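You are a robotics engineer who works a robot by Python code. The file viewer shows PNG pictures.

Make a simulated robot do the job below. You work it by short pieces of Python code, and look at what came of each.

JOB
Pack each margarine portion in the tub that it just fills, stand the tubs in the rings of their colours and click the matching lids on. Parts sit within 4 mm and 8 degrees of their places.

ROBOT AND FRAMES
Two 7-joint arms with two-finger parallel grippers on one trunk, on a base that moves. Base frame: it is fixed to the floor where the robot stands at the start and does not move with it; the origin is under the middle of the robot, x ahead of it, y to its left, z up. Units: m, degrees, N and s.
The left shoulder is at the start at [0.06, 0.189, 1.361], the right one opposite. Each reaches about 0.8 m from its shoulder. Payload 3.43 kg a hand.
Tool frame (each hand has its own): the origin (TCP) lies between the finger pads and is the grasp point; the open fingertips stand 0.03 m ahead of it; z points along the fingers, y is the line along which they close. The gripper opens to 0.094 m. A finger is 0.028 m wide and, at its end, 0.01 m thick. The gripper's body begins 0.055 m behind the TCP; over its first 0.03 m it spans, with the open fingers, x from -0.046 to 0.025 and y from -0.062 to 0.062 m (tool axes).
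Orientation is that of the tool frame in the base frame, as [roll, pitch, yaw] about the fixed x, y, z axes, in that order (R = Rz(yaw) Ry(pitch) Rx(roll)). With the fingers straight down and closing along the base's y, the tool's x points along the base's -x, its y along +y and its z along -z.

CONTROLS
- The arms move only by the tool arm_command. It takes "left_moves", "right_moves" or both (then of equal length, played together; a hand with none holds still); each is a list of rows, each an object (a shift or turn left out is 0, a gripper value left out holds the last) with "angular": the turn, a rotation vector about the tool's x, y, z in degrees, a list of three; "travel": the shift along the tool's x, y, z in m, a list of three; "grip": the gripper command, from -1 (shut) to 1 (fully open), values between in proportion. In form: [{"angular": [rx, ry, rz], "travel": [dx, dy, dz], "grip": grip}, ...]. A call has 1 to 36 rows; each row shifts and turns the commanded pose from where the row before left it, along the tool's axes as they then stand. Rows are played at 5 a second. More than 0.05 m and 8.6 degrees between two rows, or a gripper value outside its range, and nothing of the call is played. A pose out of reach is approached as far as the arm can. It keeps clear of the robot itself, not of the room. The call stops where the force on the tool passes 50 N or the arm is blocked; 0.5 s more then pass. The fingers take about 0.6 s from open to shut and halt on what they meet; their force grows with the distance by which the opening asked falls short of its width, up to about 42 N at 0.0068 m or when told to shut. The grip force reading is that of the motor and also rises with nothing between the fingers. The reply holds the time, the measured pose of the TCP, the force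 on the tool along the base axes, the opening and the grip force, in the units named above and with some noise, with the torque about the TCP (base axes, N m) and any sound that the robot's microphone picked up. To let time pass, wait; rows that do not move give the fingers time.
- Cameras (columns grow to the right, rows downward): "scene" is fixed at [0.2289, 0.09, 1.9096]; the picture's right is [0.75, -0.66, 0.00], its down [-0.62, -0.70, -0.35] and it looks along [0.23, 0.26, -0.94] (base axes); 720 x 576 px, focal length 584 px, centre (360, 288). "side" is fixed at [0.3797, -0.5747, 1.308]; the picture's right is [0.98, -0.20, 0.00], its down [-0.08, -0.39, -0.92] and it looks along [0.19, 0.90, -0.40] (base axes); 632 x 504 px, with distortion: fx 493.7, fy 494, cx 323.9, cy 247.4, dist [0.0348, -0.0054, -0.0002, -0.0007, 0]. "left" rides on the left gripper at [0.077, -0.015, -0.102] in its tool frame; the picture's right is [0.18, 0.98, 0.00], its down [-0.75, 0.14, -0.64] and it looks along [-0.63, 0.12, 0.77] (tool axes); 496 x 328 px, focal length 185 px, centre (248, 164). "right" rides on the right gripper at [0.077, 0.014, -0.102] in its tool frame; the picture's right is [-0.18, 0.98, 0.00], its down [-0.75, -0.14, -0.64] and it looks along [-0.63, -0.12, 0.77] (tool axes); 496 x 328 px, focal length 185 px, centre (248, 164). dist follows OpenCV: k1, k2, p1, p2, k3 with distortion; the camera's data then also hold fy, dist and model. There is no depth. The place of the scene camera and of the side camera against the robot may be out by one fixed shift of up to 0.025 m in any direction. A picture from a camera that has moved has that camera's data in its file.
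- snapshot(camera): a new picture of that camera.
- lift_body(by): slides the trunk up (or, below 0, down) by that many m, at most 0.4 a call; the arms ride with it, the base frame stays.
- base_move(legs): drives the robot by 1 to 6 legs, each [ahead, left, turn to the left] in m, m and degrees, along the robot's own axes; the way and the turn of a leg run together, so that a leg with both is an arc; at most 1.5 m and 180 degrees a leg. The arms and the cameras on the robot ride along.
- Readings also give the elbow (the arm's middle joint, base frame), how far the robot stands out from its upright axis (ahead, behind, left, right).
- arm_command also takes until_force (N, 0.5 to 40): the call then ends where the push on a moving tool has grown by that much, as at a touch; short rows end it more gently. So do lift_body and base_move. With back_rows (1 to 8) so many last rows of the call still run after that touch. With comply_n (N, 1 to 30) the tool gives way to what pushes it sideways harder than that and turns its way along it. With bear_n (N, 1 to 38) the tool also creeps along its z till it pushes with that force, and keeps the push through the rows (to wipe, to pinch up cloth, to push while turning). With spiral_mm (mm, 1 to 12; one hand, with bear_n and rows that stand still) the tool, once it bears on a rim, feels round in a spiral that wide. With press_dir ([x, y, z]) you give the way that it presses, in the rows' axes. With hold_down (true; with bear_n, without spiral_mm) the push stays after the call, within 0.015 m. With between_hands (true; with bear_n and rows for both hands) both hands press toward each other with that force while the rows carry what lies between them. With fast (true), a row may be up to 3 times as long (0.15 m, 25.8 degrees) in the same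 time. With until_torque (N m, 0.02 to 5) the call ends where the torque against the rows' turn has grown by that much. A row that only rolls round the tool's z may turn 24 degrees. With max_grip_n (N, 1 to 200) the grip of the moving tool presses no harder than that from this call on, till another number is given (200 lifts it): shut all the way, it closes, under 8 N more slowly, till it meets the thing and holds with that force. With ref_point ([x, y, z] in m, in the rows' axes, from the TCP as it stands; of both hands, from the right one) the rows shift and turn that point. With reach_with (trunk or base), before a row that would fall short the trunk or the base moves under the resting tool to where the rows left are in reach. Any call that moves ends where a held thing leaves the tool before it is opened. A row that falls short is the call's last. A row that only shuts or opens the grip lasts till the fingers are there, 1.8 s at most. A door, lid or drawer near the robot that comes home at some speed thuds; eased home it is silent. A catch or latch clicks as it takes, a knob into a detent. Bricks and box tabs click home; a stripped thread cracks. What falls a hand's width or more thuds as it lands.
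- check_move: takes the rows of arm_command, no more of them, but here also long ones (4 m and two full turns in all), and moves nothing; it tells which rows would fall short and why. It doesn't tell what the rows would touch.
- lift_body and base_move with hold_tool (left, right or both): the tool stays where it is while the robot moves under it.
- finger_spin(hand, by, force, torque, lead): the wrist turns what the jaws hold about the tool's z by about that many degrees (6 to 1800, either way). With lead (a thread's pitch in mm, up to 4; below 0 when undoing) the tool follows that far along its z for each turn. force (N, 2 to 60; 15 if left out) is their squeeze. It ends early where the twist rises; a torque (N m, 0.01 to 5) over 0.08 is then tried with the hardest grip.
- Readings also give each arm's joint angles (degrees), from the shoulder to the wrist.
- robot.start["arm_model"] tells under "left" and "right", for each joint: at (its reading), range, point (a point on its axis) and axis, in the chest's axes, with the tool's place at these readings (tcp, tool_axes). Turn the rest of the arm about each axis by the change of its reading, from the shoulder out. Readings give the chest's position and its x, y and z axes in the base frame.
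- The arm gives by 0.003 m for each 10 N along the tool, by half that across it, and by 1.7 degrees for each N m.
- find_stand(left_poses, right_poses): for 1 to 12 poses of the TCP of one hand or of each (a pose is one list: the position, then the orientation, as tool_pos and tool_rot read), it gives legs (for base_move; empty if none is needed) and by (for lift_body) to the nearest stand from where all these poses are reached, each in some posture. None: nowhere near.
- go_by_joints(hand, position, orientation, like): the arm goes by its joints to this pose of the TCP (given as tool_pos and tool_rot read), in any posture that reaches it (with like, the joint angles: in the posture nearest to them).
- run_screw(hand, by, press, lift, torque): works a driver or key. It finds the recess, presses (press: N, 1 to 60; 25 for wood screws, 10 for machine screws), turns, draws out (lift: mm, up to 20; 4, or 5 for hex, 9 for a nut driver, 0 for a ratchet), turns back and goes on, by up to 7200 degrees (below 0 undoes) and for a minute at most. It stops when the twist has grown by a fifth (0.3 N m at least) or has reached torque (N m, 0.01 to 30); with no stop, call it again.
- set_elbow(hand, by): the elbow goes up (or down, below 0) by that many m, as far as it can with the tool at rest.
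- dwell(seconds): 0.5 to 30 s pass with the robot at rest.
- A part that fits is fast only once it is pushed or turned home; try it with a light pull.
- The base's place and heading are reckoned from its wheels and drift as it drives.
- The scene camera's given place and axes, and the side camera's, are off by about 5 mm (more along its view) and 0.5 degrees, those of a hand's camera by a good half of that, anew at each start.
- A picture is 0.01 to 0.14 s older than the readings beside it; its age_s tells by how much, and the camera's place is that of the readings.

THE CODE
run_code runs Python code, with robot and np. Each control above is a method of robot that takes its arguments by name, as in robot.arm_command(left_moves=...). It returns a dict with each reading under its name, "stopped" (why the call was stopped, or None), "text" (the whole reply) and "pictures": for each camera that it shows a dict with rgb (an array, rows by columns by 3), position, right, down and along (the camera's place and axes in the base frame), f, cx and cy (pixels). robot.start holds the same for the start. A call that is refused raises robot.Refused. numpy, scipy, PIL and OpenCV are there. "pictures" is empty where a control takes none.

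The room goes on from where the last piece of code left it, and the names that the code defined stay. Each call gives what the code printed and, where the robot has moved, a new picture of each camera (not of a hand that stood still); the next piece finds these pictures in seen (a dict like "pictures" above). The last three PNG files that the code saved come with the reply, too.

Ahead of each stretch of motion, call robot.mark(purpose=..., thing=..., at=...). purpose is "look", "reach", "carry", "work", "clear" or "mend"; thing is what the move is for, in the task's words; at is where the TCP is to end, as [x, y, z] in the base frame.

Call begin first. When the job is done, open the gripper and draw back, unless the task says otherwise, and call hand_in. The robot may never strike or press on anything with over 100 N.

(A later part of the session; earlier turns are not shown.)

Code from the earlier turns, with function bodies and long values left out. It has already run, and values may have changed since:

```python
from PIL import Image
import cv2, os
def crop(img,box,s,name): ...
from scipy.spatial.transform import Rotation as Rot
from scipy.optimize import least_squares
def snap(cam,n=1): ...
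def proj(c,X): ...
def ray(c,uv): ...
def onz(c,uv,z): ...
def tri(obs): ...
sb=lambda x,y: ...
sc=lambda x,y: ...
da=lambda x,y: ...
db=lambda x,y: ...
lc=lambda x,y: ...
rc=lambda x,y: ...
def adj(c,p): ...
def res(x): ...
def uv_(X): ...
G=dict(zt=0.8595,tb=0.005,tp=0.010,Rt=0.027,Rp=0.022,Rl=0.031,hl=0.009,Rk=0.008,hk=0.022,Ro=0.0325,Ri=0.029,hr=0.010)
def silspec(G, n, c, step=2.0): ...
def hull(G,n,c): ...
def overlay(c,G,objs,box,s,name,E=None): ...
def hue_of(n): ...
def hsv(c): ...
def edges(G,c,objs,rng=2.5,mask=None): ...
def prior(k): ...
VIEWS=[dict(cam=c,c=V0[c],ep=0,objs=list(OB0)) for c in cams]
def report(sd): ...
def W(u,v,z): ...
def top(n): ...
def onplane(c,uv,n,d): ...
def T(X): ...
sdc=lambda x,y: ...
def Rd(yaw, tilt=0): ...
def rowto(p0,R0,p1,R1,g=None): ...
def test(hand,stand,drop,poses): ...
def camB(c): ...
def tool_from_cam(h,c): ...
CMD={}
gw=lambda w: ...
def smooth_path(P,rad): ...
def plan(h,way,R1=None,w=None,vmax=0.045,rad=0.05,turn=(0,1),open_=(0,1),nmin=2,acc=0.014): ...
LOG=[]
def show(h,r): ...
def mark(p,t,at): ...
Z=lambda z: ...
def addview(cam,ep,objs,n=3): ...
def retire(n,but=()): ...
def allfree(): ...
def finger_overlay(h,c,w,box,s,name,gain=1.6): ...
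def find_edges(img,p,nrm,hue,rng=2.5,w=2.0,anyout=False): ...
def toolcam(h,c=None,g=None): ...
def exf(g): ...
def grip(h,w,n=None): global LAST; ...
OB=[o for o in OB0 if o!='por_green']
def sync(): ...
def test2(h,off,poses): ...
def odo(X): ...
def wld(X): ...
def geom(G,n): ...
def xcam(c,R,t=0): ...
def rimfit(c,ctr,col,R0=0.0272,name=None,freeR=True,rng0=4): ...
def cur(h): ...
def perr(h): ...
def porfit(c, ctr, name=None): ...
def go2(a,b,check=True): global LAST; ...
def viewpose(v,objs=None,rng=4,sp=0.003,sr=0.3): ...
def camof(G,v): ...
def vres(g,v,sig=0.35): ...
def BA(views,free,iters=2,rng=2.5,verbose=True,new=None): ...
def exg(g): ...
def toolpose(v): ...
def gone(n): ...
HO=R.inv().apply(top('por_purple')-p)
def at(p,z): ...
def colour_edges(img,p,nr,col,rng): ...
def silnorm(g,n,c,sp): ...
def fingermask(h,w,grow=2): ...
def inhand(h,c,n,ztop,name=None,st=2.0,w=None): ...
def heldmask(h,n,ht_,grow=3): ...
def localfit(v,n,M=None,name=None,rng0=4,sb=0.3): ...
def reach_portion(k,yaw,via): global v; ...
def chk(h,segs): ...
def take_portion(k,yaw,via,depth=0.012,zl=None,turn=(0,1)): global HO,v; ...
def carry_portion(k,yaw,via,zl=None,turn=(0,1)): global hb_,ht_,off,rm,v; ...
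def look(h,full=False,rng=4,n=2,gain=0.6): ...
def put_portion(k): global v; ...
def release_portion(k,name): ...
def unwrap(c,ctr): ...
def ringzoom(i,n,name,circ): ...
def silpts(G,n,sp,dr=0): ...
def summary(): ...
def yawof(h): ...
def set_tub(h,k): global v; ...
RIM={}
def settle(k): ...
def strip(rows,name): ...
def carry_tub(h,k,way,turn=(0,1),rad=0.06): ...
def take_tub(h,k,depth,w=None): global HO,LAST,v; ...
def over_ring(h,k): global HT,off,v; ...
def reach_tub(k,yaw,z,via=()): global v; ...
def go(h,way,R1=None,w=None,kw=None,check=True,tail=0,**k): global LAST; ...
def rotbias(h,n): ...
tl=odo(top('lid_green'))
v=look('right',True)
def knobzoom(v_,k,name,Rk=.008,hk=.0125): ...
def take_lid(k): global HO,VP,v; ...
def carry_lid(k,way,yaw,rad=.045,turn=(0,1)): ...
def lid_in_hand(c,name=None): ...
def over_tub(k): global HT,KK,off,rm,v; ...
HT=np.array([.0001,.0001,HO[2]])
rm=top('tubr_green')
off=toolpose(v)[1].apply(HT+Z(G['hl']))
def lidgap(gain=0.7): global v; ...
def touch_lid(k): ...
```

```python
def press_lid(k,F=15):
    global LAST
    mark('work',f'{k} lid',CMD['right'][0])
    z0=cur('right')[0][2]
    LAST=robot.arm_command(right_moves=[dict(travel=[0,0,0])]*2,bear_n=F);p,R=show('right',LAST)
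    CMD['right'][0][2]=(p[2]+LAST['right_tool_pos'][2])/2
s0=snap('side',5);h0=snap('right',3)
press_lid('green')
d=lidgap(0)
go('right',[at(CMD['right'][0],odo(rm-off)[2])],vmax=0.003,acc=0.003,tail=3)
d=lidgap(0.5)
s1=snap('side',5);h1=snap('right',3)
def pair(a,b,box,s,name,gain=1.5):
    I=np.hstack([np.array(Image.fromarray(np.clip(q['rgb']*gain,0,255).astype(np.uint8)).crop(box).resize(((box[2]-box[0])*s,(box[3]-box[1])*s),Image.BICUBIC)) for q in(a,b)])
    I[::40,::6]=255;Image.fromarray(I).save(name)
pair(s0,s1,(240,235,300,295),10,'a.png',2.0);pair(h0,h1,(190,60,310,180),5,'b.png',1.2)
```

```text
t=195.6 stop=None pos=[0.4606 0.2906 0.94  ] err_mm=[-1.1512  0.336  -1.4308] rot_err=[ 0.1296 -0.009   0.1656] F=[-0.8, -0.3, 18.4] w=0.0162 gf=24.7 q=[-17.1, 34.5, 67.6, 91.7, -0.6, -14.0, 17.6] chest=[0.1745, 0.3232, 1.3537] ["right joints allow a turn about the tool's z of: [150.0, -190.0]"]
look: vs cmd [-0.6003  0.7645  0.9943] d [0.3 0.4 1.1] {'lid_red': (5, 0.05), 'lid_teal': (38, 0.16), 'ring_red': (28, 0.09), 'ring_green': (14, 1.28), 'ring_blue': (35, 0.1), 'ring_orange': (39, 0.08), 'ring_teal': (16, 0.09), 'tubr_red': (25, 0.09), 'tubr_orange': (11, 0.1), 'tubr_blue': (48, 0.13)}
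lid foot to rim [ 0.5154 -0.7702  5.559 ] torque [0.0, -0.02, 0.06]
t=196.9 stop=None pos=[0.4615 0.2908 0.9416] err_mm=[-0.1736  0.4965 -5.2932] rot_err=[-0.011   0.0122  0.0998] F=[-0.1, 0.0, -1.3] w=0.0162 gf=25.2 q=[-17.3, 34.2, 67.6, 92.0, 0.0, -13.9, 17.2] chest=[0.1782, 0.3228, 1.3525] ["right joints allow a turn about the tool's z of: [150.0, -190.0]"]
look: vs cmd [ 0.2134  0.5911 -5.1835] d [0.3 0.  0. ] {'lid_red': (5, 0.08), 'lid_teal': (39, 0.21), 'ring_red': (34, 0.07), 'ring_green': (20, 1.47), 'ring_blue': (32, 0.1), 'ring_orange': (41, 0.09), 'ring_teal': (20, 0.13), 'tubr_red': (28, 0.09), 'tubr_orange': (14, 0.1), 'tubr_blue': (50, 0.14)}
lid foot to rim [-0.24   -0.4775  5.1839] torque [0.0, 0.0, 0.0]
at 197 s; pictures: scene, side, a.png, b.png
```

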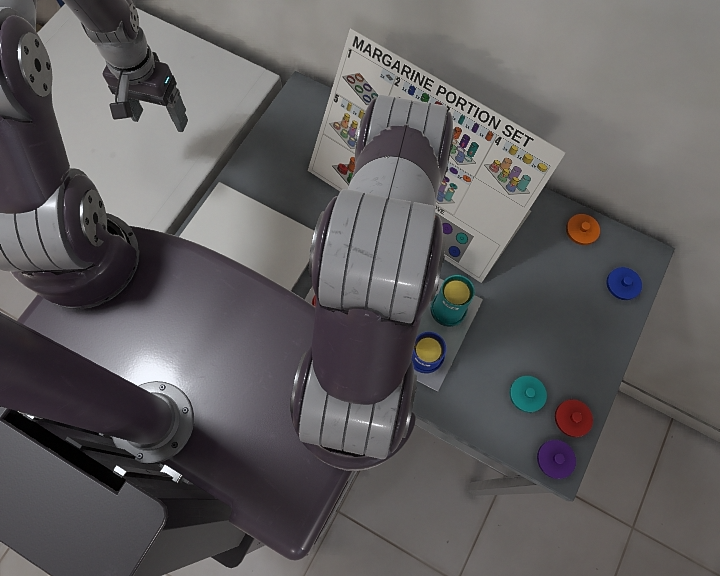

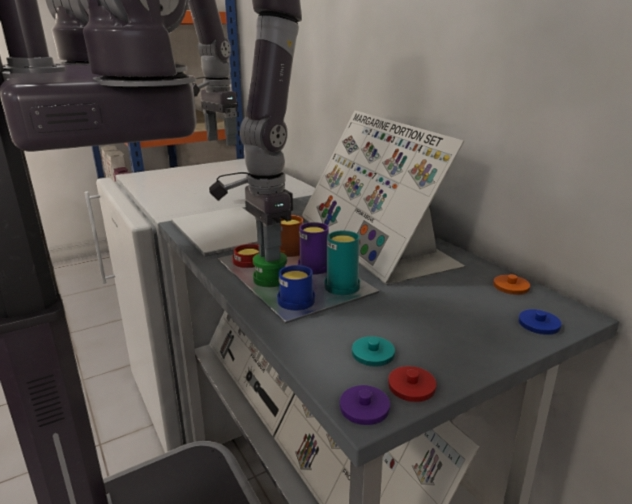

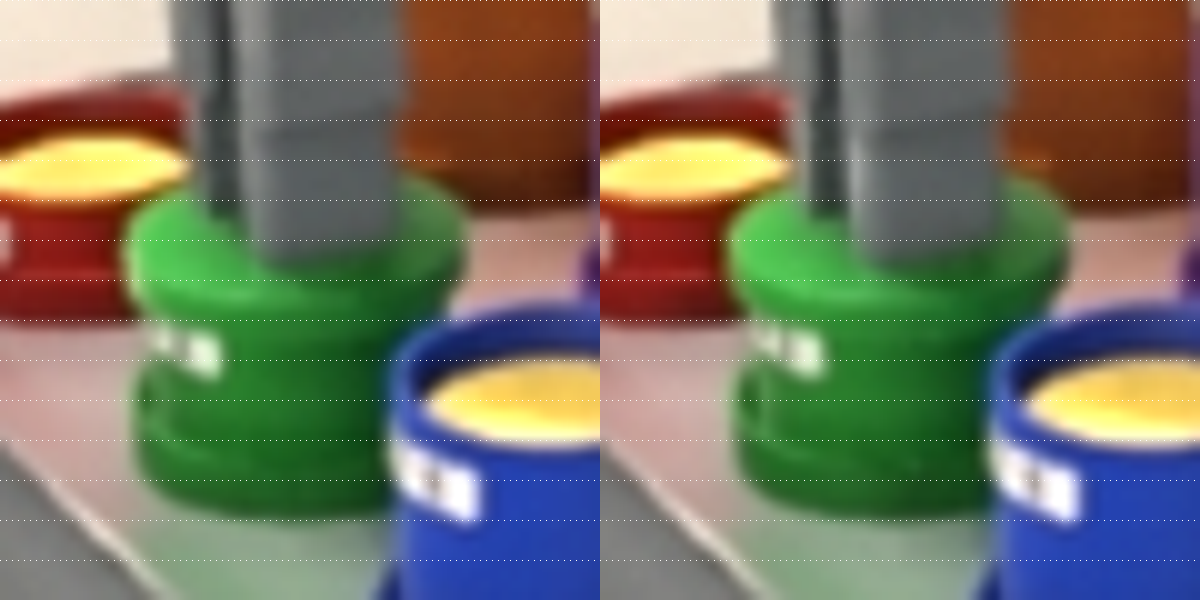

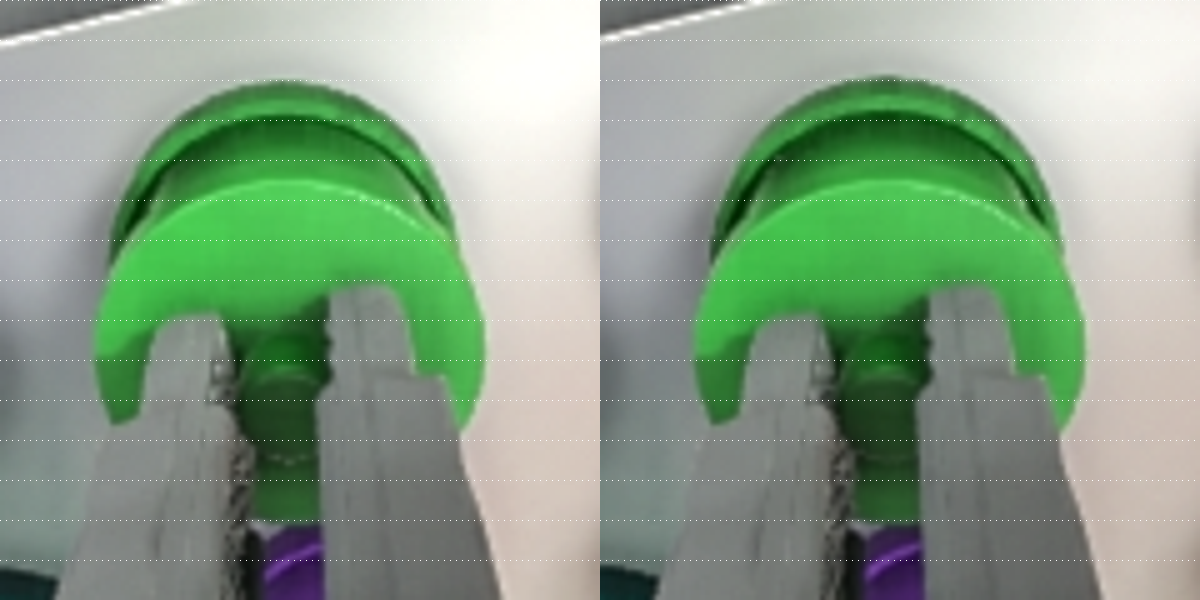

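```python
CMD['right'][0][2]=odo(toolpose(v)[0])[2];ZS=CMD['right'][0][2]
go('right',[CMD['right'][0]+Z(.005)],vmax=0.003,acc=0.003,tail=2)
d=lidgap(0.6)
s1=snap('side',5);h1=snap('right',3)
pair(s0,s1,(240,235,300,295),10,'a.png',2.0);pair(h0,h1,(190,60,310,180),5,'b.png',1.2)
```

```text
t=198.2 stop=None pos=[0.4624 0.2907 0.9471] err_mm=[0.5868 0.0714 0.3673] rot_err=[-0.0306 -0.1946  0.1035] F=[0.3, -0.4, -1.4] w=0.0162 gf=25.1 q=[-17.5, 33.0, 67.5, 93.1, 0.0, -13.7, 17.4] chest=[0.1782, 0.3228, 1.3526] ["right joints allow a turn about the tool's z of: [150.0, -190.0]"]
look: vs cmd [-0.4588  0.6142 -0.1069] d [-0.9  0.4 -0.3] {'lid_red': (6, 0.04), 'lid_teal': (41, 0.13), 'ring_red': (29, 0.09), 'ring_green': (18, 1.41), 'ring_blue': (33, 0.07), 'ring_orange': (41, 0.06), 'ring_teal': (12, 0.05), 'tubr_red': (28, 0.06), 'tubr_orange': (17, 0.19), 'tubr_blue': (49, 0.11)}
lid foot to rim [ 0.2921 -0.8086  0.2909] torque [0.01, -0.02, 0.01]
at 198 s; pictures: scene, right, side, a.png, b.png
```

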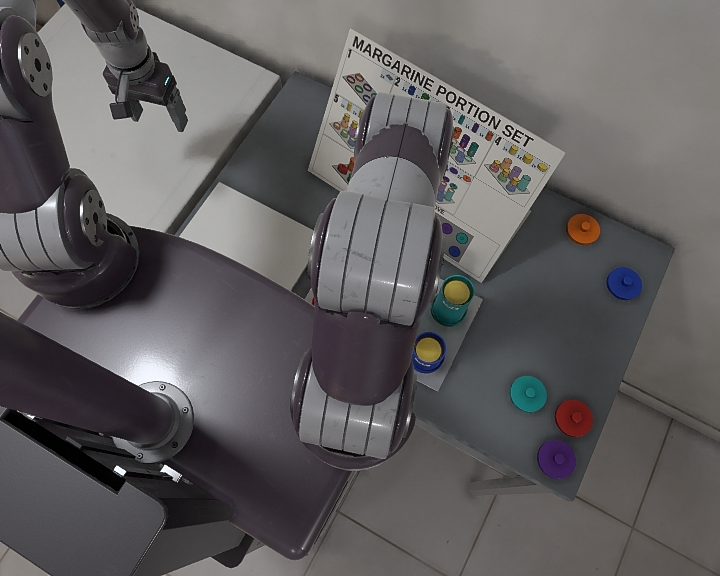

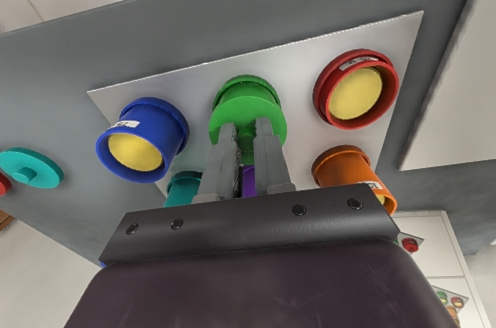

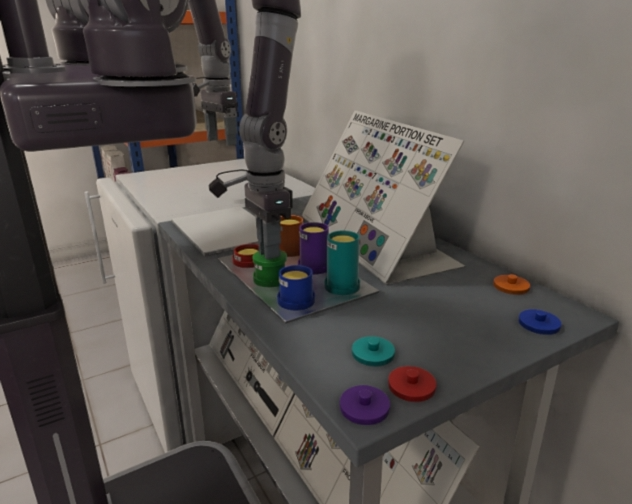

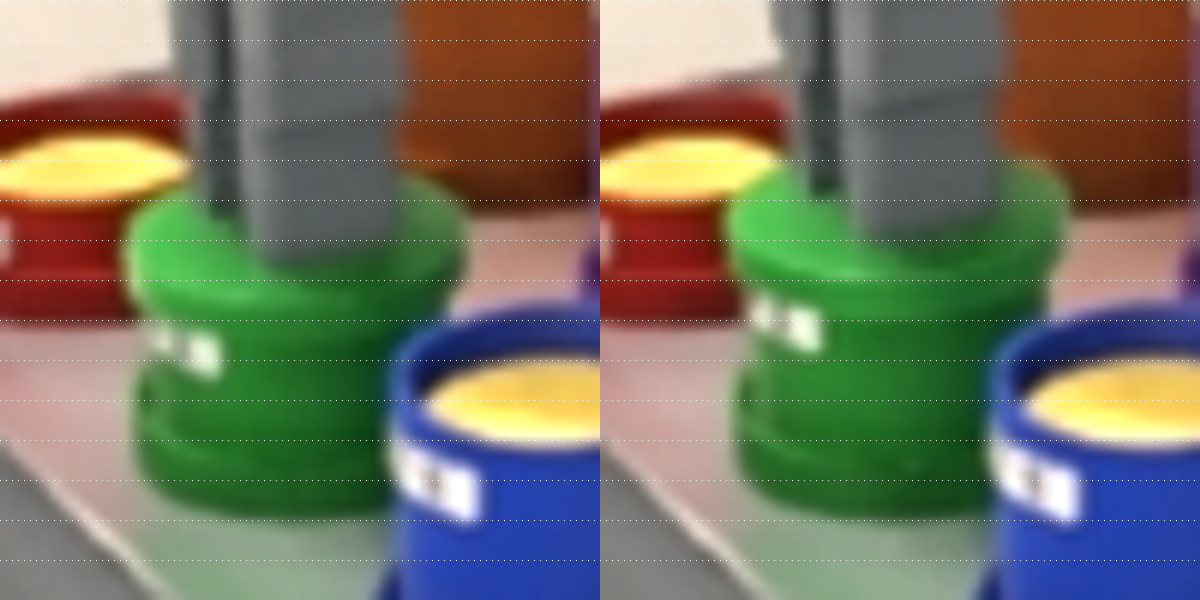

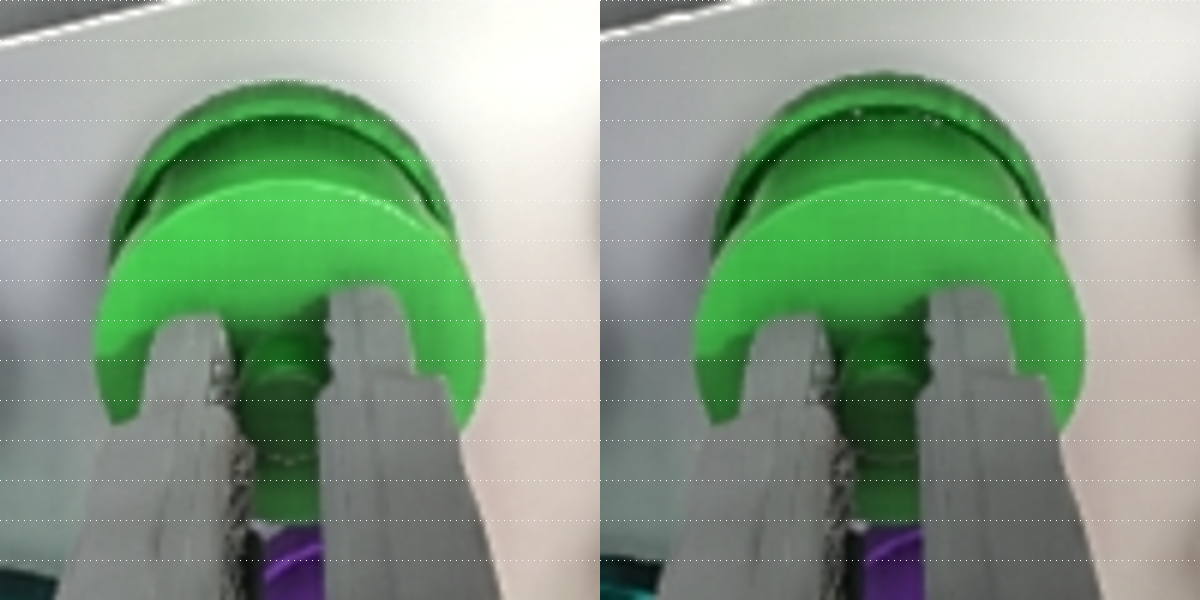

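```python
def finish_lid(k):
    t=odo(at(top('ring_'+k),0)-off)
    go('right',[at(t,ZS-.0015)],vmax=0.002,acc=0.003,kw=dict(until_force=3))
    d=lidgap(1);assert 0.004<d[2]<0.0075
    mark('clear',f'{k} lid',CMD['right'][0]+Z(.05))
    grip('right',0.038)
    p,R=toolpose(v);n=f'lid_{k}_on';G[n+'_x'],G[n+'_y'],G[n+'_z']=p+R.apply(HT);OB.append(n)
    retire('tubr_'+k);G[f'tubr_{k}_x'],G[f'tubr_{k}_y']=G[n+'_x'],G[n+'_y']
def reach_lid(k,yaw,z,via=()):
    global v
    tl=odo(top('lid_'+k));mark('reach',f'{k} lid',tl+Z(.032))
    go('right',[at(CMD['right'][0],z)]+[odo(W(a,b,z)) for a,b in via]+[at(tl,min(z,.99)),tl+Z(.06)],Rd(yaw),rad=.04)
    v=look('right',True);assert any(e['n']=='lid_'+k and len(e['uv'])>20 for e in v['E'])
finish_lid('green')
reach_lid('red',20,.99)
take_lid('red')
carry_lid('red',[at(CMD['right'][0],.975),odo(W(.55,-.07,.995))],35)
```

```text
t=199.8 stop=stopped in row 4 (right hand): the force on the tool changed by as much as was asked; the commanded pose now lies on the row's line, as far along as the tool got pos=[0.4617 0.2901 0.9417] err_mm=[ 0.0461 -0.0075  1.4969] rot_err=[-0.0112  0.0074  0.0618] F=[0.0, 0.1, -0.8] w=0.0162 gf=24.8 q=[-17.3, 34.2, 67.6, 92.1, 0.0, -14.0, 17.2] chest=[0.1782, 0.3228, 1.3525] ["right joints allow a turn about the tool's z of: [150.0, -190.0]", "stopped in row 4 (right hand): the force on the tool changed by as much as was asked; the commanded pose now lies on the row's line, as far along as the tool got"]
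look: vs cmd [-0.0565  0.3169 -0.0377] d [-0.2  0.2 -0.1] {'lid_red': (6, 0.11), 'lid_blue': (5, 0.19), 'lid_teal': (39, 0.15), 'ring_red': (34, 0.08), 'ring_green': (19, 1.53), 'ring_blue': (32, 0.09), 'ring_orange': (41, 0.06), 'ring_teal': (20, 0.13), 'tubr_red': (27, 0.11), 'tubr_orange': (16, 0.18), 'tubr_blue': (50, 0.14)}
lid foot to rim [ 0.1282 -0.0538  5.1685] torque [0.02, -0.01, -0.05]
t=201.1 stop=None pos=[0.4621 0.2895 0.9402] err_mm=[ 0.5019 -0.9524 -1.4715] rot_err=[-0.1367 -0.0479  0.0583] F=[0.4, 0.0, 0.3] w=0.038 gf=0.1 q=[-17.2, 34.2, 67.6, 92.1, 0.1, -14.0, 17.0] chest=[0.1782, 0.3228, 1.3526] ["right joints allow a turn about the tool's z of: [150.0, -210.0]"]
t=204.9 stop=None pos=[ 0.6216 -0.0579  0.9288] err_mm=[ 2.2098 -0.4472  0.2204] rot_err=[0.0079 0.0447 0.1425] F=[0.1, -0.4, 0.2] w=0.038 gf=0.1 q=[54.5, 58.5, 38.8, 67.7, 0.0, 15.0, -54.6] chest=[0.1767, 0.3219, 1.3568] ["right joints allow a turn about the tool's z of: [220.0, -110.0]"]
look: vs cmd [ 1.9185  0.0108 -0.3215] d [-0.2  0.4 -0.4] {'lid_red': (50, 0.22), 'lid_purple': (30, 0.4), 'lid_teal': (64, 0.11)}
t=206.0 stop=None pos=[ 0.6206 -0.0593  0.8995] err_mm=[ 1.2264 -1.8259 -1.0174] rot_err=[0.0199 0.0661 0.1749] F=[0.1, -0.6, -0.7] w=0.038 gf=0.1 q=[54.7, 64.2, 37.9, 63.6, 0.0, 14.4, -54.8] chest=[0.1767, 0.3219, 1.3568] ["right joints allow a turn about the tool's z of: [220.0, -110.0]"]
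look: vs cmd [ 0.6549 -0.5476  0.0388] d [-0.5  1.   1.1] {'lid_red': (32, 0.22), 'lid_purple': (24, 0.41), 'lid_teal': (58, 0.13)}
lid in tool [ 0.3982  0.6661 31.8407]
t=207.5 stop=None pos=[ 0.6202 -0.0582  0.9002] err_mm=[ 0.4025 -0.3506 -0.3289] rot_err=[-0.192  -0.1246  0.0448] F=[-0.3, 0.0, 1.3] w=0.0162 gf=25.1 q=[54.7, 64.0, 38.0, 63.7, -0.4, 14.0, -54.4] chest=[0.1766, 0.322, 1.3568] ["right joints allow a turn about the tool's z of: [220.0, -110.0]"]
t=211.9 stop=None pos=[0.4243 0.382  0.9574] err_mm=[-0.9137 -0.9052  0.4996] rot_err=[ 0.0346 -0.1177  0.2125] F=[-0.2, 0.7, 0.3] w=0.0162 gf=25.2 q=[-39.7, 36.1, 59.8, 91.1, 0.2, -7.1, 24.4] chest=[0.1763, 0.3239, 1.3575] ["right joints allow a turn about the tool's z of: [310.0, -360.0]"]
look: vs cmd [-2.1038 -1.1813  0.196 ] d [-1.1 -0.3 -0.2] {'lid_orange': (8, 0.12), 'ring_red': (31, 0.1), 'ring_green': (19, 0.08), 'ring_blue': (30, 0.1), 'ring_purple': (20, 0.04), 'ring_teal': (17, 0.09), 'tubr_teal': (17, 0.42), 'tubr_purple': (7, 0.18), 'tubr_blue': (17, 0.14), 'lid_green_on': (35, 0.11)}
lid in hand (tool) [3.2154 0.5695] 31 0.6086107369977803
earlier rim [ 0.1853 -0.0219 -0.6761]
lid foot to rim [  2.6921   1.2831 -24.158 ]
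at 212 s; pictures: scene, right, side, a.png
```

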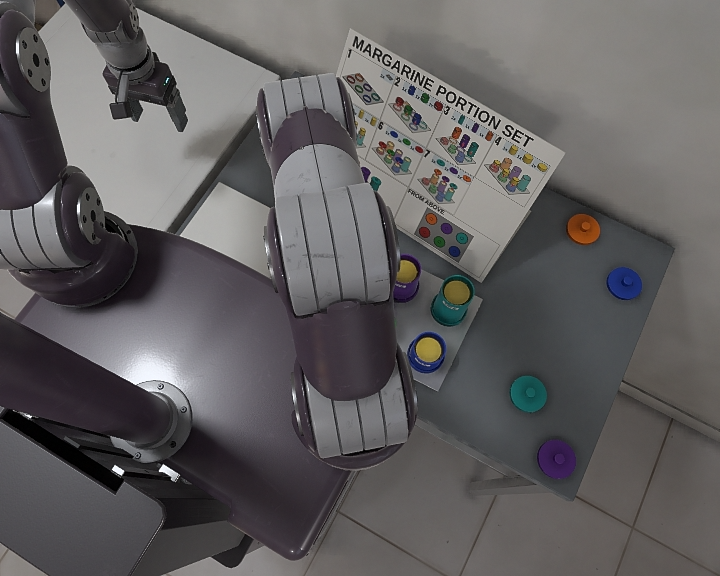

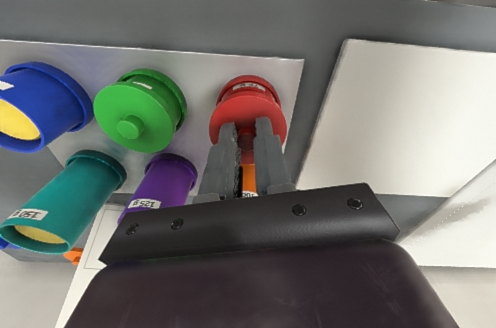

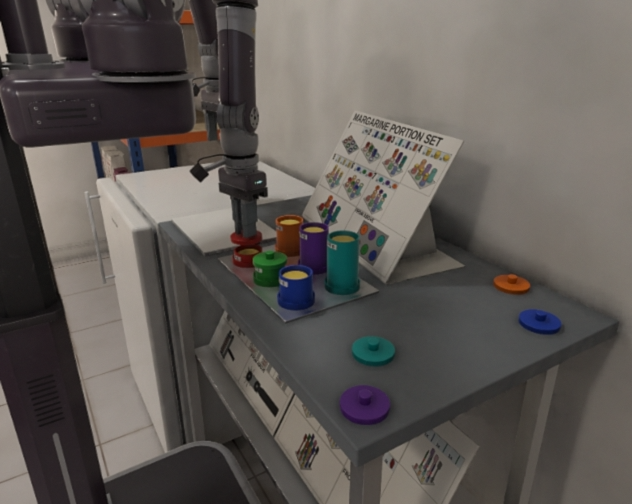

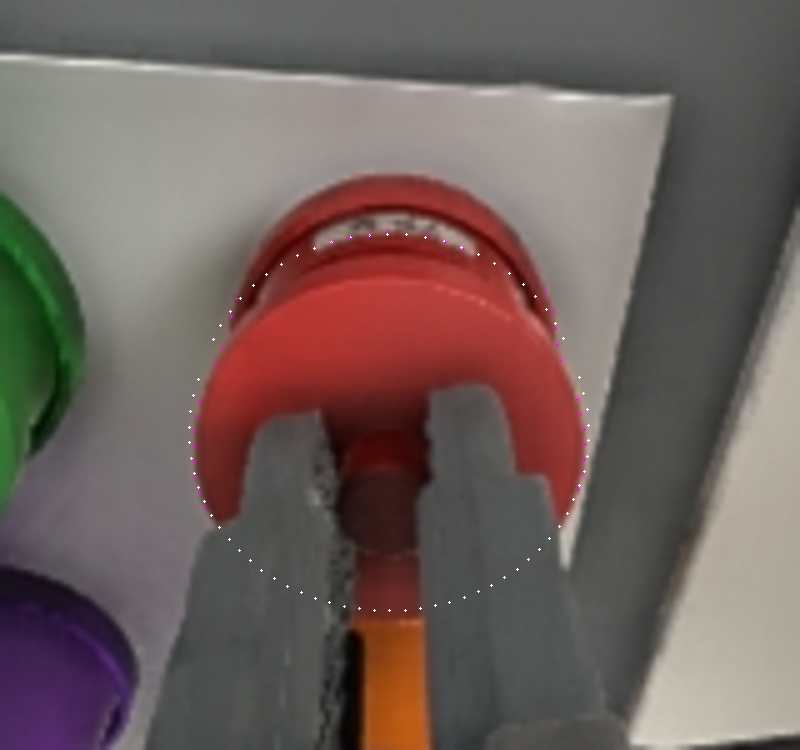

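```python
def click_lid(k):
    global ZS,s0,s1
    go('right',[odo(rm-off)+Z(.004)],vmax=0.008,acc=0.004)
    d=lidgap();assert np.hypot(*d[:2])<0.0025
    t=odo(rm-off);mark('work',f'{k} lid',t-Z(.0055))
    go('right',[t+Z(.002),t-Z(.012)],vmax=0.0025,acc=0.003,rad=0.001,kw=dict(until_force=12))
    heard='snap' in LAST['text'];d=lidgap(0);assert heard and d[2]>0.004
    ZS=CMD['right'][0][2]=odo(toolpose(v)[0])[2];F=max(0,LAST['right_ft_force'][2])
    s0=snap('side',4)
    go('right',[CMD['right'][0]+Z(.005+.0003*F)],vmax=0.003,acc=0.003)
    d=lidgap(0.6);CMD['right'][0][2]=odo(toolpose(v)[0])[2]
    s1=snap('side',4);p=proj(camof(G,VIEWS[1]),rm)[0].astype(int)
    pair(s0,s1,(p[0]-30,p[1]-25,p[0]+30,p[1]+35),10,'b.png',2.0)
click_lid('red')
```

```text
t=213.3 stop=None pos=[0.4253 0.3822 0.9369] err_mm=[-0.4412 -0.8229  0.0349] rot_err=[ 0.0225 -0.102   0.0623] F=[-0.5, -0.6, 0.3] w=0.0162 gf=25.4 q=[-39.4, 40.9, 59.8, 87.0, 0.3, -7.8, 24.0] chest=[0.1764, 0.3239, 1.3575] ["right joints allow a turn about the tool's z of: [310.0, -360.0]"]
look: vs cmd [-0.2745 -0.1746 -0.3902] d [ 0.3  0.4 -0.4] {'lid_orange': (5, 0.16), 'ring_red': (37, 0.09), 'ring_green': (16, 0.1), 'ring_blue': (24, 0.09), 'ring_purple': (20, 0.06), 'ring_teal': (23, 0.08), 'tubr_teal': (21, 0.22), 'tubr_purple': (7, 0.98), 'tubr_blue': (8, 0.15), 'lid_green_on': (27, 0.17)}
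lid foot to rim [ 0.2573  0.1629 -3.6096] torque [-0.02, -0.02, -0.01]
t=215.2 stop=stopped in row 7 (right hand): the force on the tool changed by as much as was asked; the commanded pose now lies on the row's line, as far along as the tool got pos=[0.4256 0.3832 0.9266] err_mm=[-0.191   0.1613  5.7268] rot_err=[-0.0188 -0.1143  0.1881] F=[1.3, 0.0, 1.8] w=0.0162 gf=25.0 q=[-39.4, 43.1, 59.6, 85.4, 0.9, -8.3, 23.5] chest=[0.1766, 0.3242, 1.3579] ["right joints allow a turn about the tool's z of: [310.0, -360.0]", 'heard: snap', "stopped in row 7 (right hand): the force on the tool changed by as much as was asked; the commanded pose now lies on the row's line, as far along as the tool got"]
look: vs cmd [0.2247 0.0377 0.6495] d [ 0.3 -0.1  0.6] {'lid_orange': (5, 0.18), 'ring_red': (30, 0.11), 'ring_green': (17, 0.07), 'ring_blue': (21, 0.12), 'ring_purple': (19, 0.06), 'ring_teal': (19, 0.07), 'tubr_teal': (15, 0.33), 'tubr_purple': (6, 0.11), 'tubr_blue': (6, 0.05), 'lid_green_on': (22, 0.2)}
lid foot to rim [-0.2973  0.0014  5.6404] torque [0.0, -0.07, 0.03]
t=216.2 stop=None pos=[0.4251 0.3835 0.9324] err_mm=[-0.6968  0.4589 -0.384 ] rot_err=[ 0.0468 -0.0759  0.2528] F=[0.3, 0.1, 0.3] w=0.0162 gf=25.1 q=[-39.4, 42.0, 59.6, 86.2, 0.2, -8.0, 24.0] chest=[0.1764, 0.3239, 1.358] ["right joints allow a turn about the tool's z of: [310.0, -360.0]"]
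look: vs cmd [ 0.1877  0.3099 -0.2163] d [ 0.8 -0.2  0.1] {'lid_orange': (5, 0.24), 'ring_red': (32, 0.11), 'ring_green': (20, 0.06), 'ring_blue': (22, 0.08), 'ring_orange': (6, 0.13), 'ring_purple': (17, 0.04), 'ring_teal': (18, 0.1), 'tubr_teal': (20, 0.29), 'tubr_purple': (12, 1.36), 'tubr_blue': (8, 0.11), 'lid_green_on': (22, 0.21)}
lid foot to rim [-0.2397 -0.3455  0.3168] torque [0.02, 0.0, -0.03]
at 216 s; pictures: scene, right, side, b.png
```

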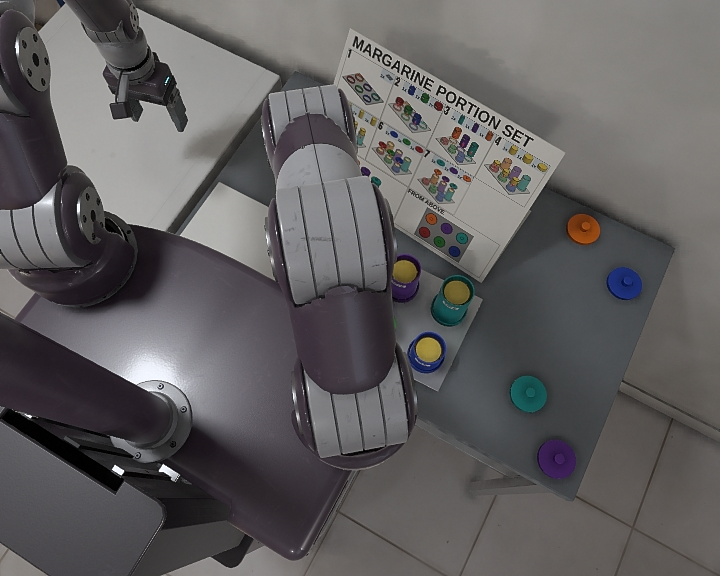

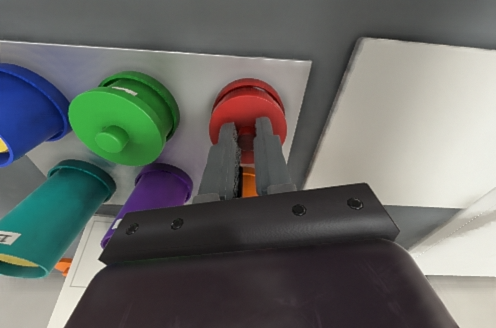

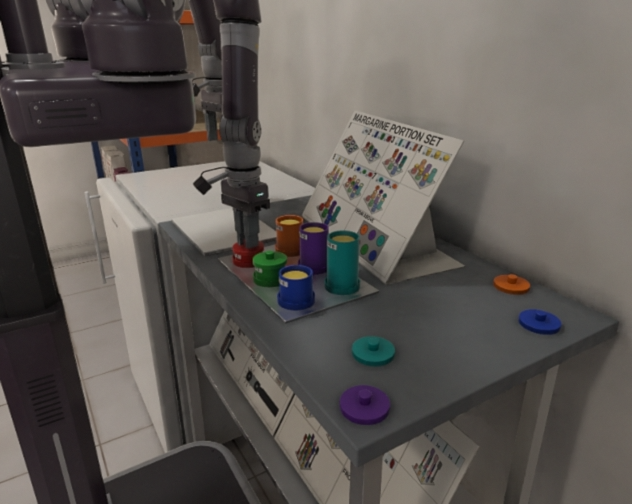

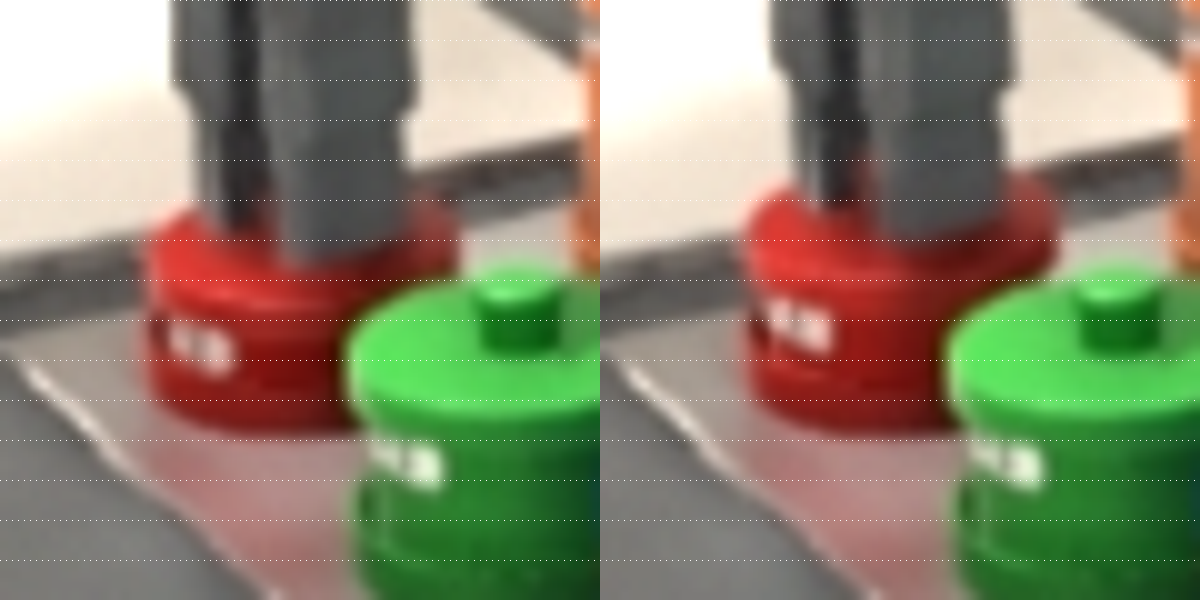

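```python
finish_lid('red')
reach_lid('purple',10,.99,[(.53,-.05)])
take_lid('purple')
carry_lid('purple',[at(CMD['right'][0],.98),odo(W(.56,-.08,1.04))],20)
click_lid('purple')
```

```text
t=217.7 stop=stopped in row 4 (right hand): the force on the tool changed by as much as was asked; the commanded pose now lies on the row's line, as far along as the tool got pos=[0.4259 0.3846 0.9273] err_mm=[0.2804 1.0105 1.5783] rot_err=[ 0.0633 -0.1657  0.1639] F=[-0.7, 0.8, 0.0] w=0.0162 gf=25.4 q=[-39.5, 43.1, 59.6, 85.3, 0.2, -8.2, 24.2] chest=[0.1764, 0.324, 1.358] ["right joints allow a turn about the tool's z of: [310.0, -360.0]", "stopped in row 4 (right hand): the force on the tool changed by as much as was asked; the commanded pose now lies on the row's line, as far along as the tool got"]
look: vs cmd [-0.074   0.1225 -0.0636] d [-0.2 -0.9  0.2] {'lid_orange': (5, 0.18), 'ring_red': (33, 0.1), 'ring_green': (16, 0.1), 'ring_blue': (20, 0.07), 'ring_purple': (23, 0.05), 'ring_teal': (18, 0.08), 'tubr_teal': (16, 0.41), 'tubr_purple': (6, 0.99), 'tubr_blue': (6, 0.12), 'lid_green_on': (24, 0.2)}
lid foot to rim [ 0.219  -0.6882  5.4975] torque [0.0, 0.0, -0.01]
t=218.3 stop=None pos=[0.4258 0.384  0.927 ] err_mm=[ 0.2074  0.3373 -0.4462] rot_err=[-0.0142 -0.1359  0.1537] F=[1.5, -0.9, 0.1] w=0.0382 gf=0.0 q=[-39.5, 43.2, 59.6, 85.3, 0.3, -8.1, 24.0] chest=[0.1764, 0.3239, 1.358] ["right joints allow a turn about the tool's z of: [310.0, -360.0]"]
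t=222.4 stop=None pos=[ 0.5458 -0.0852  0.9272] err_mm=[ 1.6856  0.0717 -1.5021] rot_err=[0.1083 0.0444 0.0265] F=[-0.3, -0.5, 0.1] w=0.0382 gf=0.2 q=[65.2, 55.3, 39.8, 78.2, 0.2, 6.9, -55.5] chest=[0.1775, 0.3204, 1.3555] ["right joints allow a turn about the tool's z of: [230.0, -110.0]"]
look: vs cmd [ 1.7706  0.2408 -0.7799] d [0.  0.1 0.7] {'lid_purple': (34, 0.19), 'lid_teal': (68, 0.08)}
t=223.7 stop=None pos=[ 0.5451 -0.086   0.9005] err_mm=[ 0.9933 -0.6974 -0.0375] rot_err=[0.0722 0.0974 0.2487] F=[0.3, -0.4, 0.9] w=0.0382 gf=0.0 q=[65.5, 60.7, 39.4, 74.0, 0.3, 6.1, -55.8] chest=[0.1775, 0.3203, 1.3555] ["right joints allow a turn about the tool's z of: [360.0, -280.0]"]
look: vs cmd [ 0.0833 -0.3269  0.764 ] d [-0.9  0.3  0.8] {'lid_purple': (39, 0.21), 'lid_teal': (48, 0.11)}
lid in tool [-0.0188  0.2426 32.5648]
t=225.1 stop=None pos=[ 0.5438 -0.0852  0.9018] err_mm=[-0.3173  0.2883  0.8146] rot_err=[-0.1198  0.0188  0.126 ] F=[-1.1, -0.6, 0.2] w=0.0162 gf=25.5 q=[65.3, 60.5, 39.5, 74.1, -1.2, 5.9, -54.2] chest=[0.1774, 0.3203, 1.3555] ["right joints allow a turn about the tool's z of: [360.0, -280.0]"]
t=228.7 stop=None pos=[0.554  0.3282 1.019 ] err_mm=[-1.3578  1.1312  1.3022] rot_err=[-0.2651 -0.0824 -0.1171] F=[0.4, -0.4, -0.1] w=0.0162 gf=25.7 q=[-12.5, 43.7, 25.5, 111.3, 24.3, -0.5, -11.7] chest=[0.1771, 0.3229, 1.3558] ["right joints allow a turn about the tool's z of: [320.0, -340.0]"]
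look: vs cmd [-2.3162  0.7118  1.0401] d [-0.9 -0.5 -0.2] {'lid_blue': (34, 0.1), 'lid_teal': (28, 0.09), 'ring_blue': (12, 0.13), 'ring_orange': (34, 0.05), 'ring_purple': (26, 1.96), 'ring_teal': (24, 0.08), 'tubr_teal': (45, 0.4), 'tubr_orange': (43, 0.14), 'tubr_blue': (25, 0.14), 'lid_green_on': (9, 0.1)}
lid in hand (tool) [-0.248   0.0365] 21 0.2743730215769287
earlier rim [-1.1012 -0.6142 -0.3784]
lid foot to rim [  1.7906  -0.9718 -24.9843]
t=230.7 stop=None pos=[0.5553 0.3258 0.9972] err_mm=[ 0.5284 -0.9208 -0.4594] rot_err=[-0.2881 -0.0083 -0.0926] F=[0.8, 0.1, 0.4] w=0.0162 gf=25.9 q=[-12.1, 43.1, 34.3, 103.1, 23.3, -0.5, -11.1] chest=[0.1771, 0.3227, 1.3558] ["right joints allow a turn about the tool's z of: [320.0, -340.0]"]
look: vs cmd [-0.1496 -0.8647 -0.9178] d [-0.7 -0.1 -0.5] {'lid_blue': (33, 0.12), 'lid_teal': (20, 0.11), 'ring_blue': (11, 0.07), 'ring_orange': (31, 0.07), 'ring_purple': (26, 1.96), 'ring_teal': (25, 0.07), 'tubr_teal': (46, 0.36), 'tubr_orange': (46, 0.14), 'tubr_blue': (25, 0.13), 'lid_green_on': (7, 0.17)}
lid foot to rim [ 0.1752  0.8439 -3.0821] torque [0.0, -0.01, -0.03]
t=232.7 stop=stopped in row 7 (right hand): the force on the tool changed by as much as was asked; the commanded pose now lies on the row's line, as far along as the tool got pos=[0.5559 0.3262 0.9877] err_mm=[ 1.1196 -0.5998  6.037 ] rot_err=[-0.209  -0.0667 -0.0337] F=[-1.4, -0.2, 1.7] w=0.0162 gf=25.1 q=[-12.1, 43.2, 37.1, 100.1, 23.0, -0.4, -10.8] chest=[0.1767, 0.3227, 1.3557] ["right joints allow a turn about the tool's z of: [320.0, -340.0]", 'heard: snap', "stopped in row 7 (right hand): the force on the tool changed by as much as was asked; the commanded pose now lies on the row's line, as far along as the tool got"]
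look: vs cmd [ 0.0256 -0.4568  0.015 ] d [-1.1  0.1  0.6] {'lid_blue': (35, 0.09), 'lid_teal': (16, 0.11), 'ring_blue': (10, 0.09), 'ring_orange': (28, 0.08), 'ring_purple': (23, 1.94), 'ring_teal': (21, 0.11), 'tubr_teal': (45, 0.44), 'tubr_orange': (48, 0.12), 'tubr_blue': (26, 0.14), 'lid_green_on': (9, 0.18)}
lid foot to rim [-0.0341  0.388   5.3703] torque [0.02, -0.03, 0.04]
t=233.6 stop=None pos=[0.5542 0.3267 0.9926] err_mm=[-0.5533 -0.06   -1.2778] rot_err=[-0.3333 -0.0314  0.0114] F=[-0.2, -0.2, -1.9] w=0.0162 gf=24.8 q=[-12.2, 43.1, 35.5, 101.9, 23.1, -0.5, -10.9] chest=[0.1771, 0.3227, 1.3558] ["right joints allow a turn about the tool's z of: [320.0, -340.0]"]
look: vs cmd [-0.5008 -0.4761 -0.6189] d [-0.  -0.5  0.6] {'lid_blue': (34, 0.09), 'lid_teal': (18, 0.12), 'ring_blue': (12, 0.1), 'ring_orange': (29, 0.09), 'ring_purple': (27, 1.91), 'ring_teal': (29, 0.09), 'tubr_teal': (41, 0.38), 'tubr_orange': (46, 0.11), 'tubr_blue': (26, 0.13), 'lid_green_on': (10, 0.27)}
lid foot to rim [0.4987 0.4742 0.4792] torque [0.01, 0.0, -0.02]
at 234 s; pictures: scene, right, side, a.png, b.png
```

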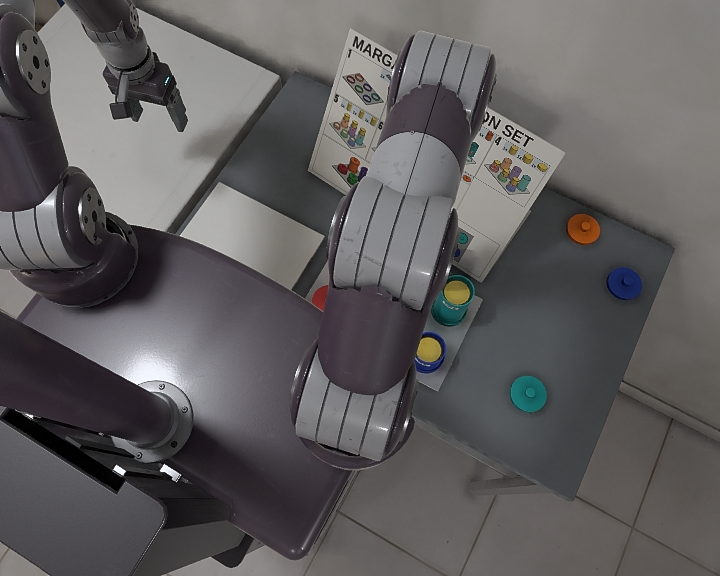

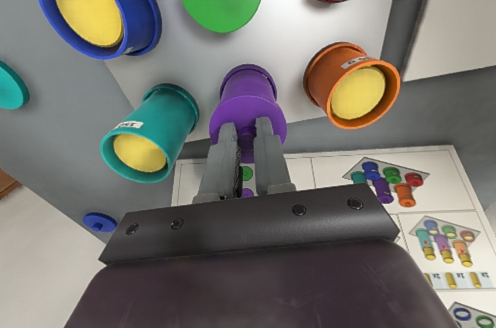

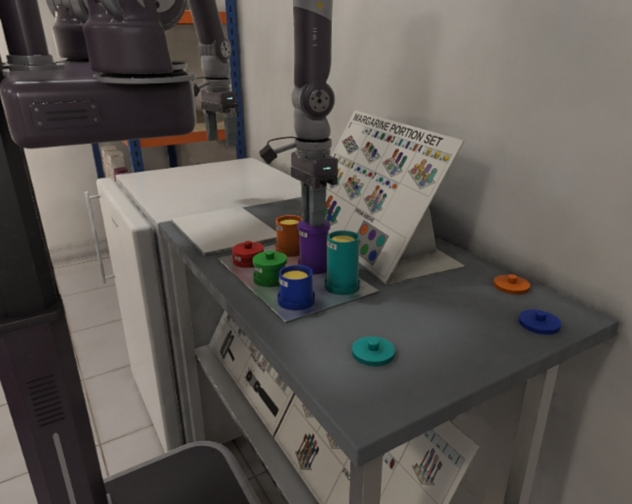

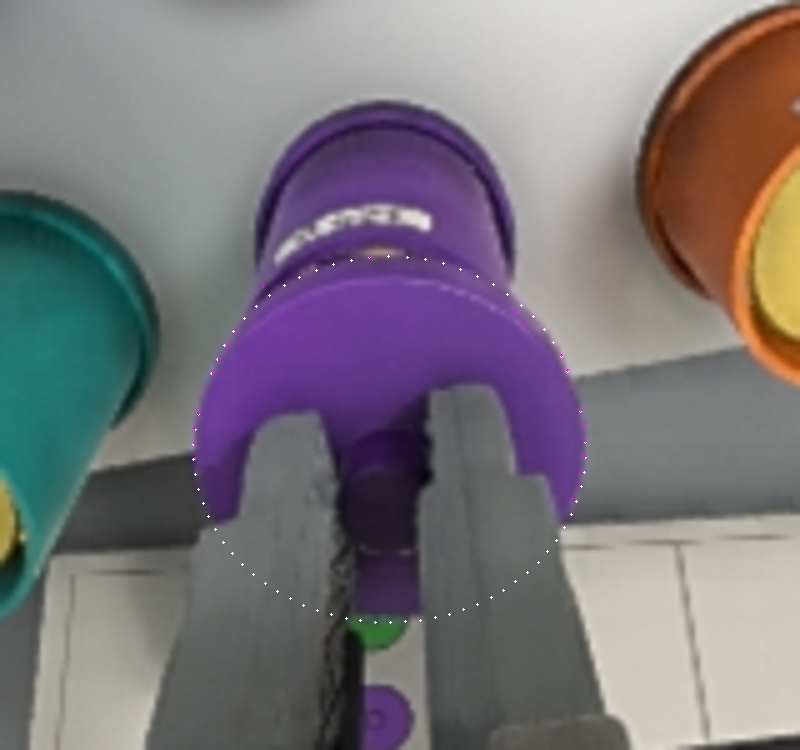

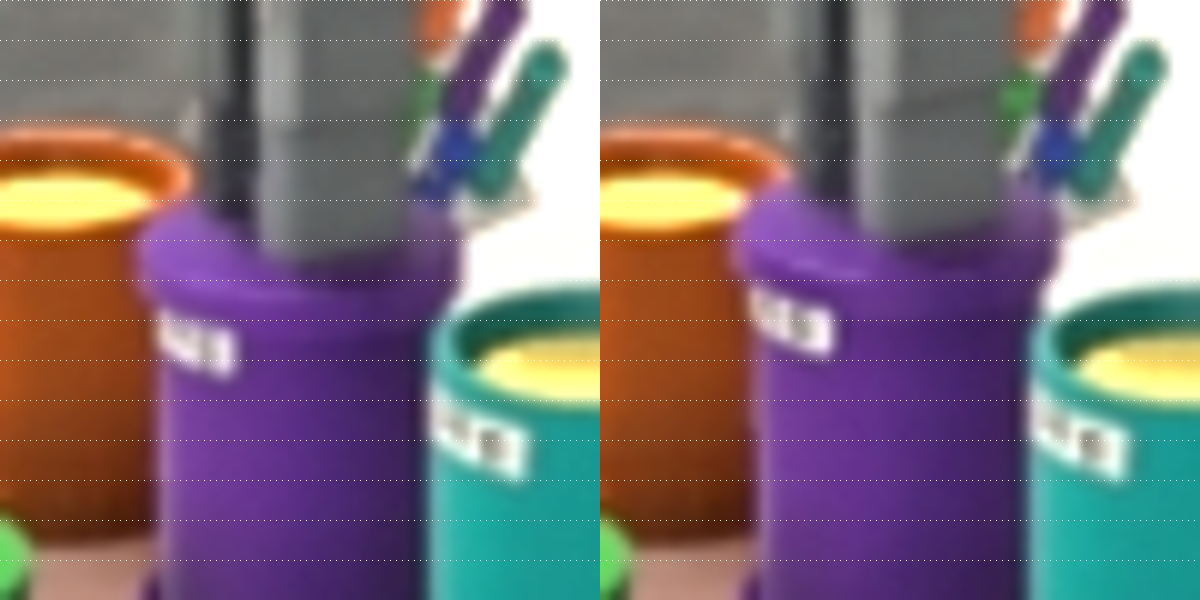

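```python
finish_lid('purple')
for k in('teal','orange','blue'):
    print(k,'model-ring',(top('tubr_'+k)-top('ring_'+k))[:2]*1000,'RIM-ring',(RIM[k]-top('ring_'+k))[:2]*1000)
    for v_ in(VIEWS[-1],VIEWS[-5]): rimfit(camof(G,v_),top('tubr_'+k),k,0.0275)
reach_lid('teal',15,1.035,[(.58,-.09)])
take_lid('teal')
carry_lid('teal',[at(CMD['right'][0],1.04)],15)
```

```text
t=235.1 stop=stopped in row 4 (right hand): the force on the tool changed by as much as was asked; the commanded pose now lies on the row's line, as far along as the tool got pos=[0.5553 0.3276 0.9879] err_mm=[0.9049 0.9267 1.0944] rot_err=[-0.1714  0.0223 -0.01  ] F=[-0.5, -0.8, 1.0] w=0.0162 gf=25.1 q=[-12.2, 43.3, 37.0, 100.2, 23.0, -0.5, -10.7] chest=[0.177, 0.3227, 1.3558] ["right joints allow a turn about the tool's z of: [320.0, -340.0]", "stopped in row 4 (right hand): the force on the tool changed by as much as was asked; the commanded pose now lies on the row's line, as far along as the tool got"]
look: vs cmd [-0.0148  0.0563  0.2409] d [-1.1 -0.7  0.2] {'lid_blue': (35, 0.14), 'lid_teal': (17, 0.09), 'ring_blue': (10, 0.08), 'ring_orange': (29, 0.05), 'ring_purple': (23, 1.95), 'ring_teal': (26, 0.07), 'tubr_teal': (49, 0.45), 'tubr_orange': (48, 0.14), 'tubr_blue': (24, 0.11), 'lid_green_on': (10, 0.16)}
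lid foot to rim [0.3661 0.0502 5.5007] torque [0.05, -0.03, 0.0]
t=235.6 stop=None pos=[0.5543 0.3265 0.989 ] err_mm=[-0.1774 -0.2124  0.7689] rot_err=[-0.3318 -0.0357 -0.008 ] F=[0.7, 0.7, -0.2] w=0.0379 gf=0.2 q=[-12.3, 43.9, 35.8, 100.9, 23.1, -0.6, -10.7] chest=[0.1771, 0.3228, 1.3558] ["right joints allow a turn about the tool's z of: [320.0, -340.0]"]
teal model-ring [ 0.9902 -0.7042] RIM-ring [0.2912 0.2554]
rim teal: d_mm [-0.7462  1.0468] R 27.7 n=78 res=0.24
rim teal: d_mm [-0.9053  1.2356] R 27.9 n=81 res=0.22
orange model-ring [-0.4295 -0.283 ] RIM-ring [-0.4534 -0.5359]
rim orange: d_mm [-0.2331 -0.3192] R 27.8 n=90 res=0.03
rim orange: d_mm [-0.3214 -0.398 ] R 27.7 n=90 res=0.03
blue model-ring [ 0.2545 -0.7075] RIM-ring [ 0.0792 -0.9466]
rim blue: d_mm [-0.5701  0.1777] R 28.0 n=53 res=0.01
rim blue: d_mm [-0.7097  0.2357] R 28.0 n=55 res=0.02
t=239.2 stop=None pos=[0.5893 0.0265 0.9292] err_mm=[0.1334 1.5617 0.5347] rot_err=[-0.0958 -0.0399  0.3041] F=[0.3, -1.1, 0.2] w=0.0379 gf=0.1 q=[45.6, 52.0, 42.4, 84.0, 0.2, 1.5, -41.0] chest=[0.1773, 0.3217, 1.3535] ["right joints allow a turn about the tool's z of: [360.0, -290.0]"]
look: vs cmd [0.7641 0.2345 0.805 ] d [ 0.5 -1.1  0.2] {'lid_teal': (51, 0.11), 'ring_blue': (13, 0.08), 'ring_teal': (22, 0.05)}
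t=240.4 stop=None pos=[0.5903 0.0248 0.9006] err_mm=[ 1.175  -0.1884  0.135 ] rot_err=[-0.031  -0.111   0.2764] F=[0.6, 1.1, -1.2] w=0.0379 gf=0.1 q=[45.6, 57.9, 42.1, 79.3, 0.0, 0.6, -40.9] chest=[0.1773, 0.3217, 1.3535] ["right joints allow a turn about the tool's z of: [360.0, -290.0]"]
look: vs cmd [ 0.3977  0.1363 -0.0704] d [-0.7  0.3 -0.1] {'lid_teal': (24, 0.17), 'ring_blue': (7, 0.1), 'ring_teal': (24, 0.06)}
lid in tool [ 0.4469  0.0002 31.7292]
t=241.8 stop=None pos=[0.5905 0.0257 0.8997] err_mm=[ 1.2009  0.6716 -0.7492] rot_err=[0.0314 0.132  0.2996] F=[-0.9, -0.4, 1.1] w=0.016 gf=25.1 q=[45.4, 58.0, 42.0, 79.0, -0.9, 1.1, -39.8] chest=[0.1774, 0.3217, 1.3535] ["right joints allow a turn about the tool's z of: [360.0, -290.0]"]
t=244.6 stop=None pos=[0.5918 0.2346 1.031 ] err_mm=[-0.217   1.5005 -1.3077] rot_err=[0.0038 0.0844 0.2822] F=[-0.4, 1.0, 0.6] w=0.016 gf=24.9 q=[6.8, 30.3, 42.8, 101.4, 0.5, 5.6, -2.5] chest=[0.1777, 0.3217, 1.3534] ["right joints allow a turn about the tool's z of: [330.0, -330.0]"]
look: vs cmd [-0.1025  1.2592 -0.8105] d [ 0.  -0.2  0.4] {'lid_blue': (19, 0.08), 'ring_blue': (13, 0.1), 'ring_orange': (11, 0.05), 'ring_purple': (13, 2.36), 'ring_teal': (14, 0.56), 'tubr_teal': (7, 0.92), 'tubr_orange': (20, 0.05), 'tubr_blue': (6, 0.1), 'lid_purple_on': (24, 0.15)}
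lid in hand (tool) [1.6738 0.0959] 27 0.3025863317172611
earlier rim [-0.8959  0.6158 -0.3658]
lid foot to rim [  0.8941  -0.7598 -23.1821]
at 245 s; pictures: scene, right, side, a.png
```

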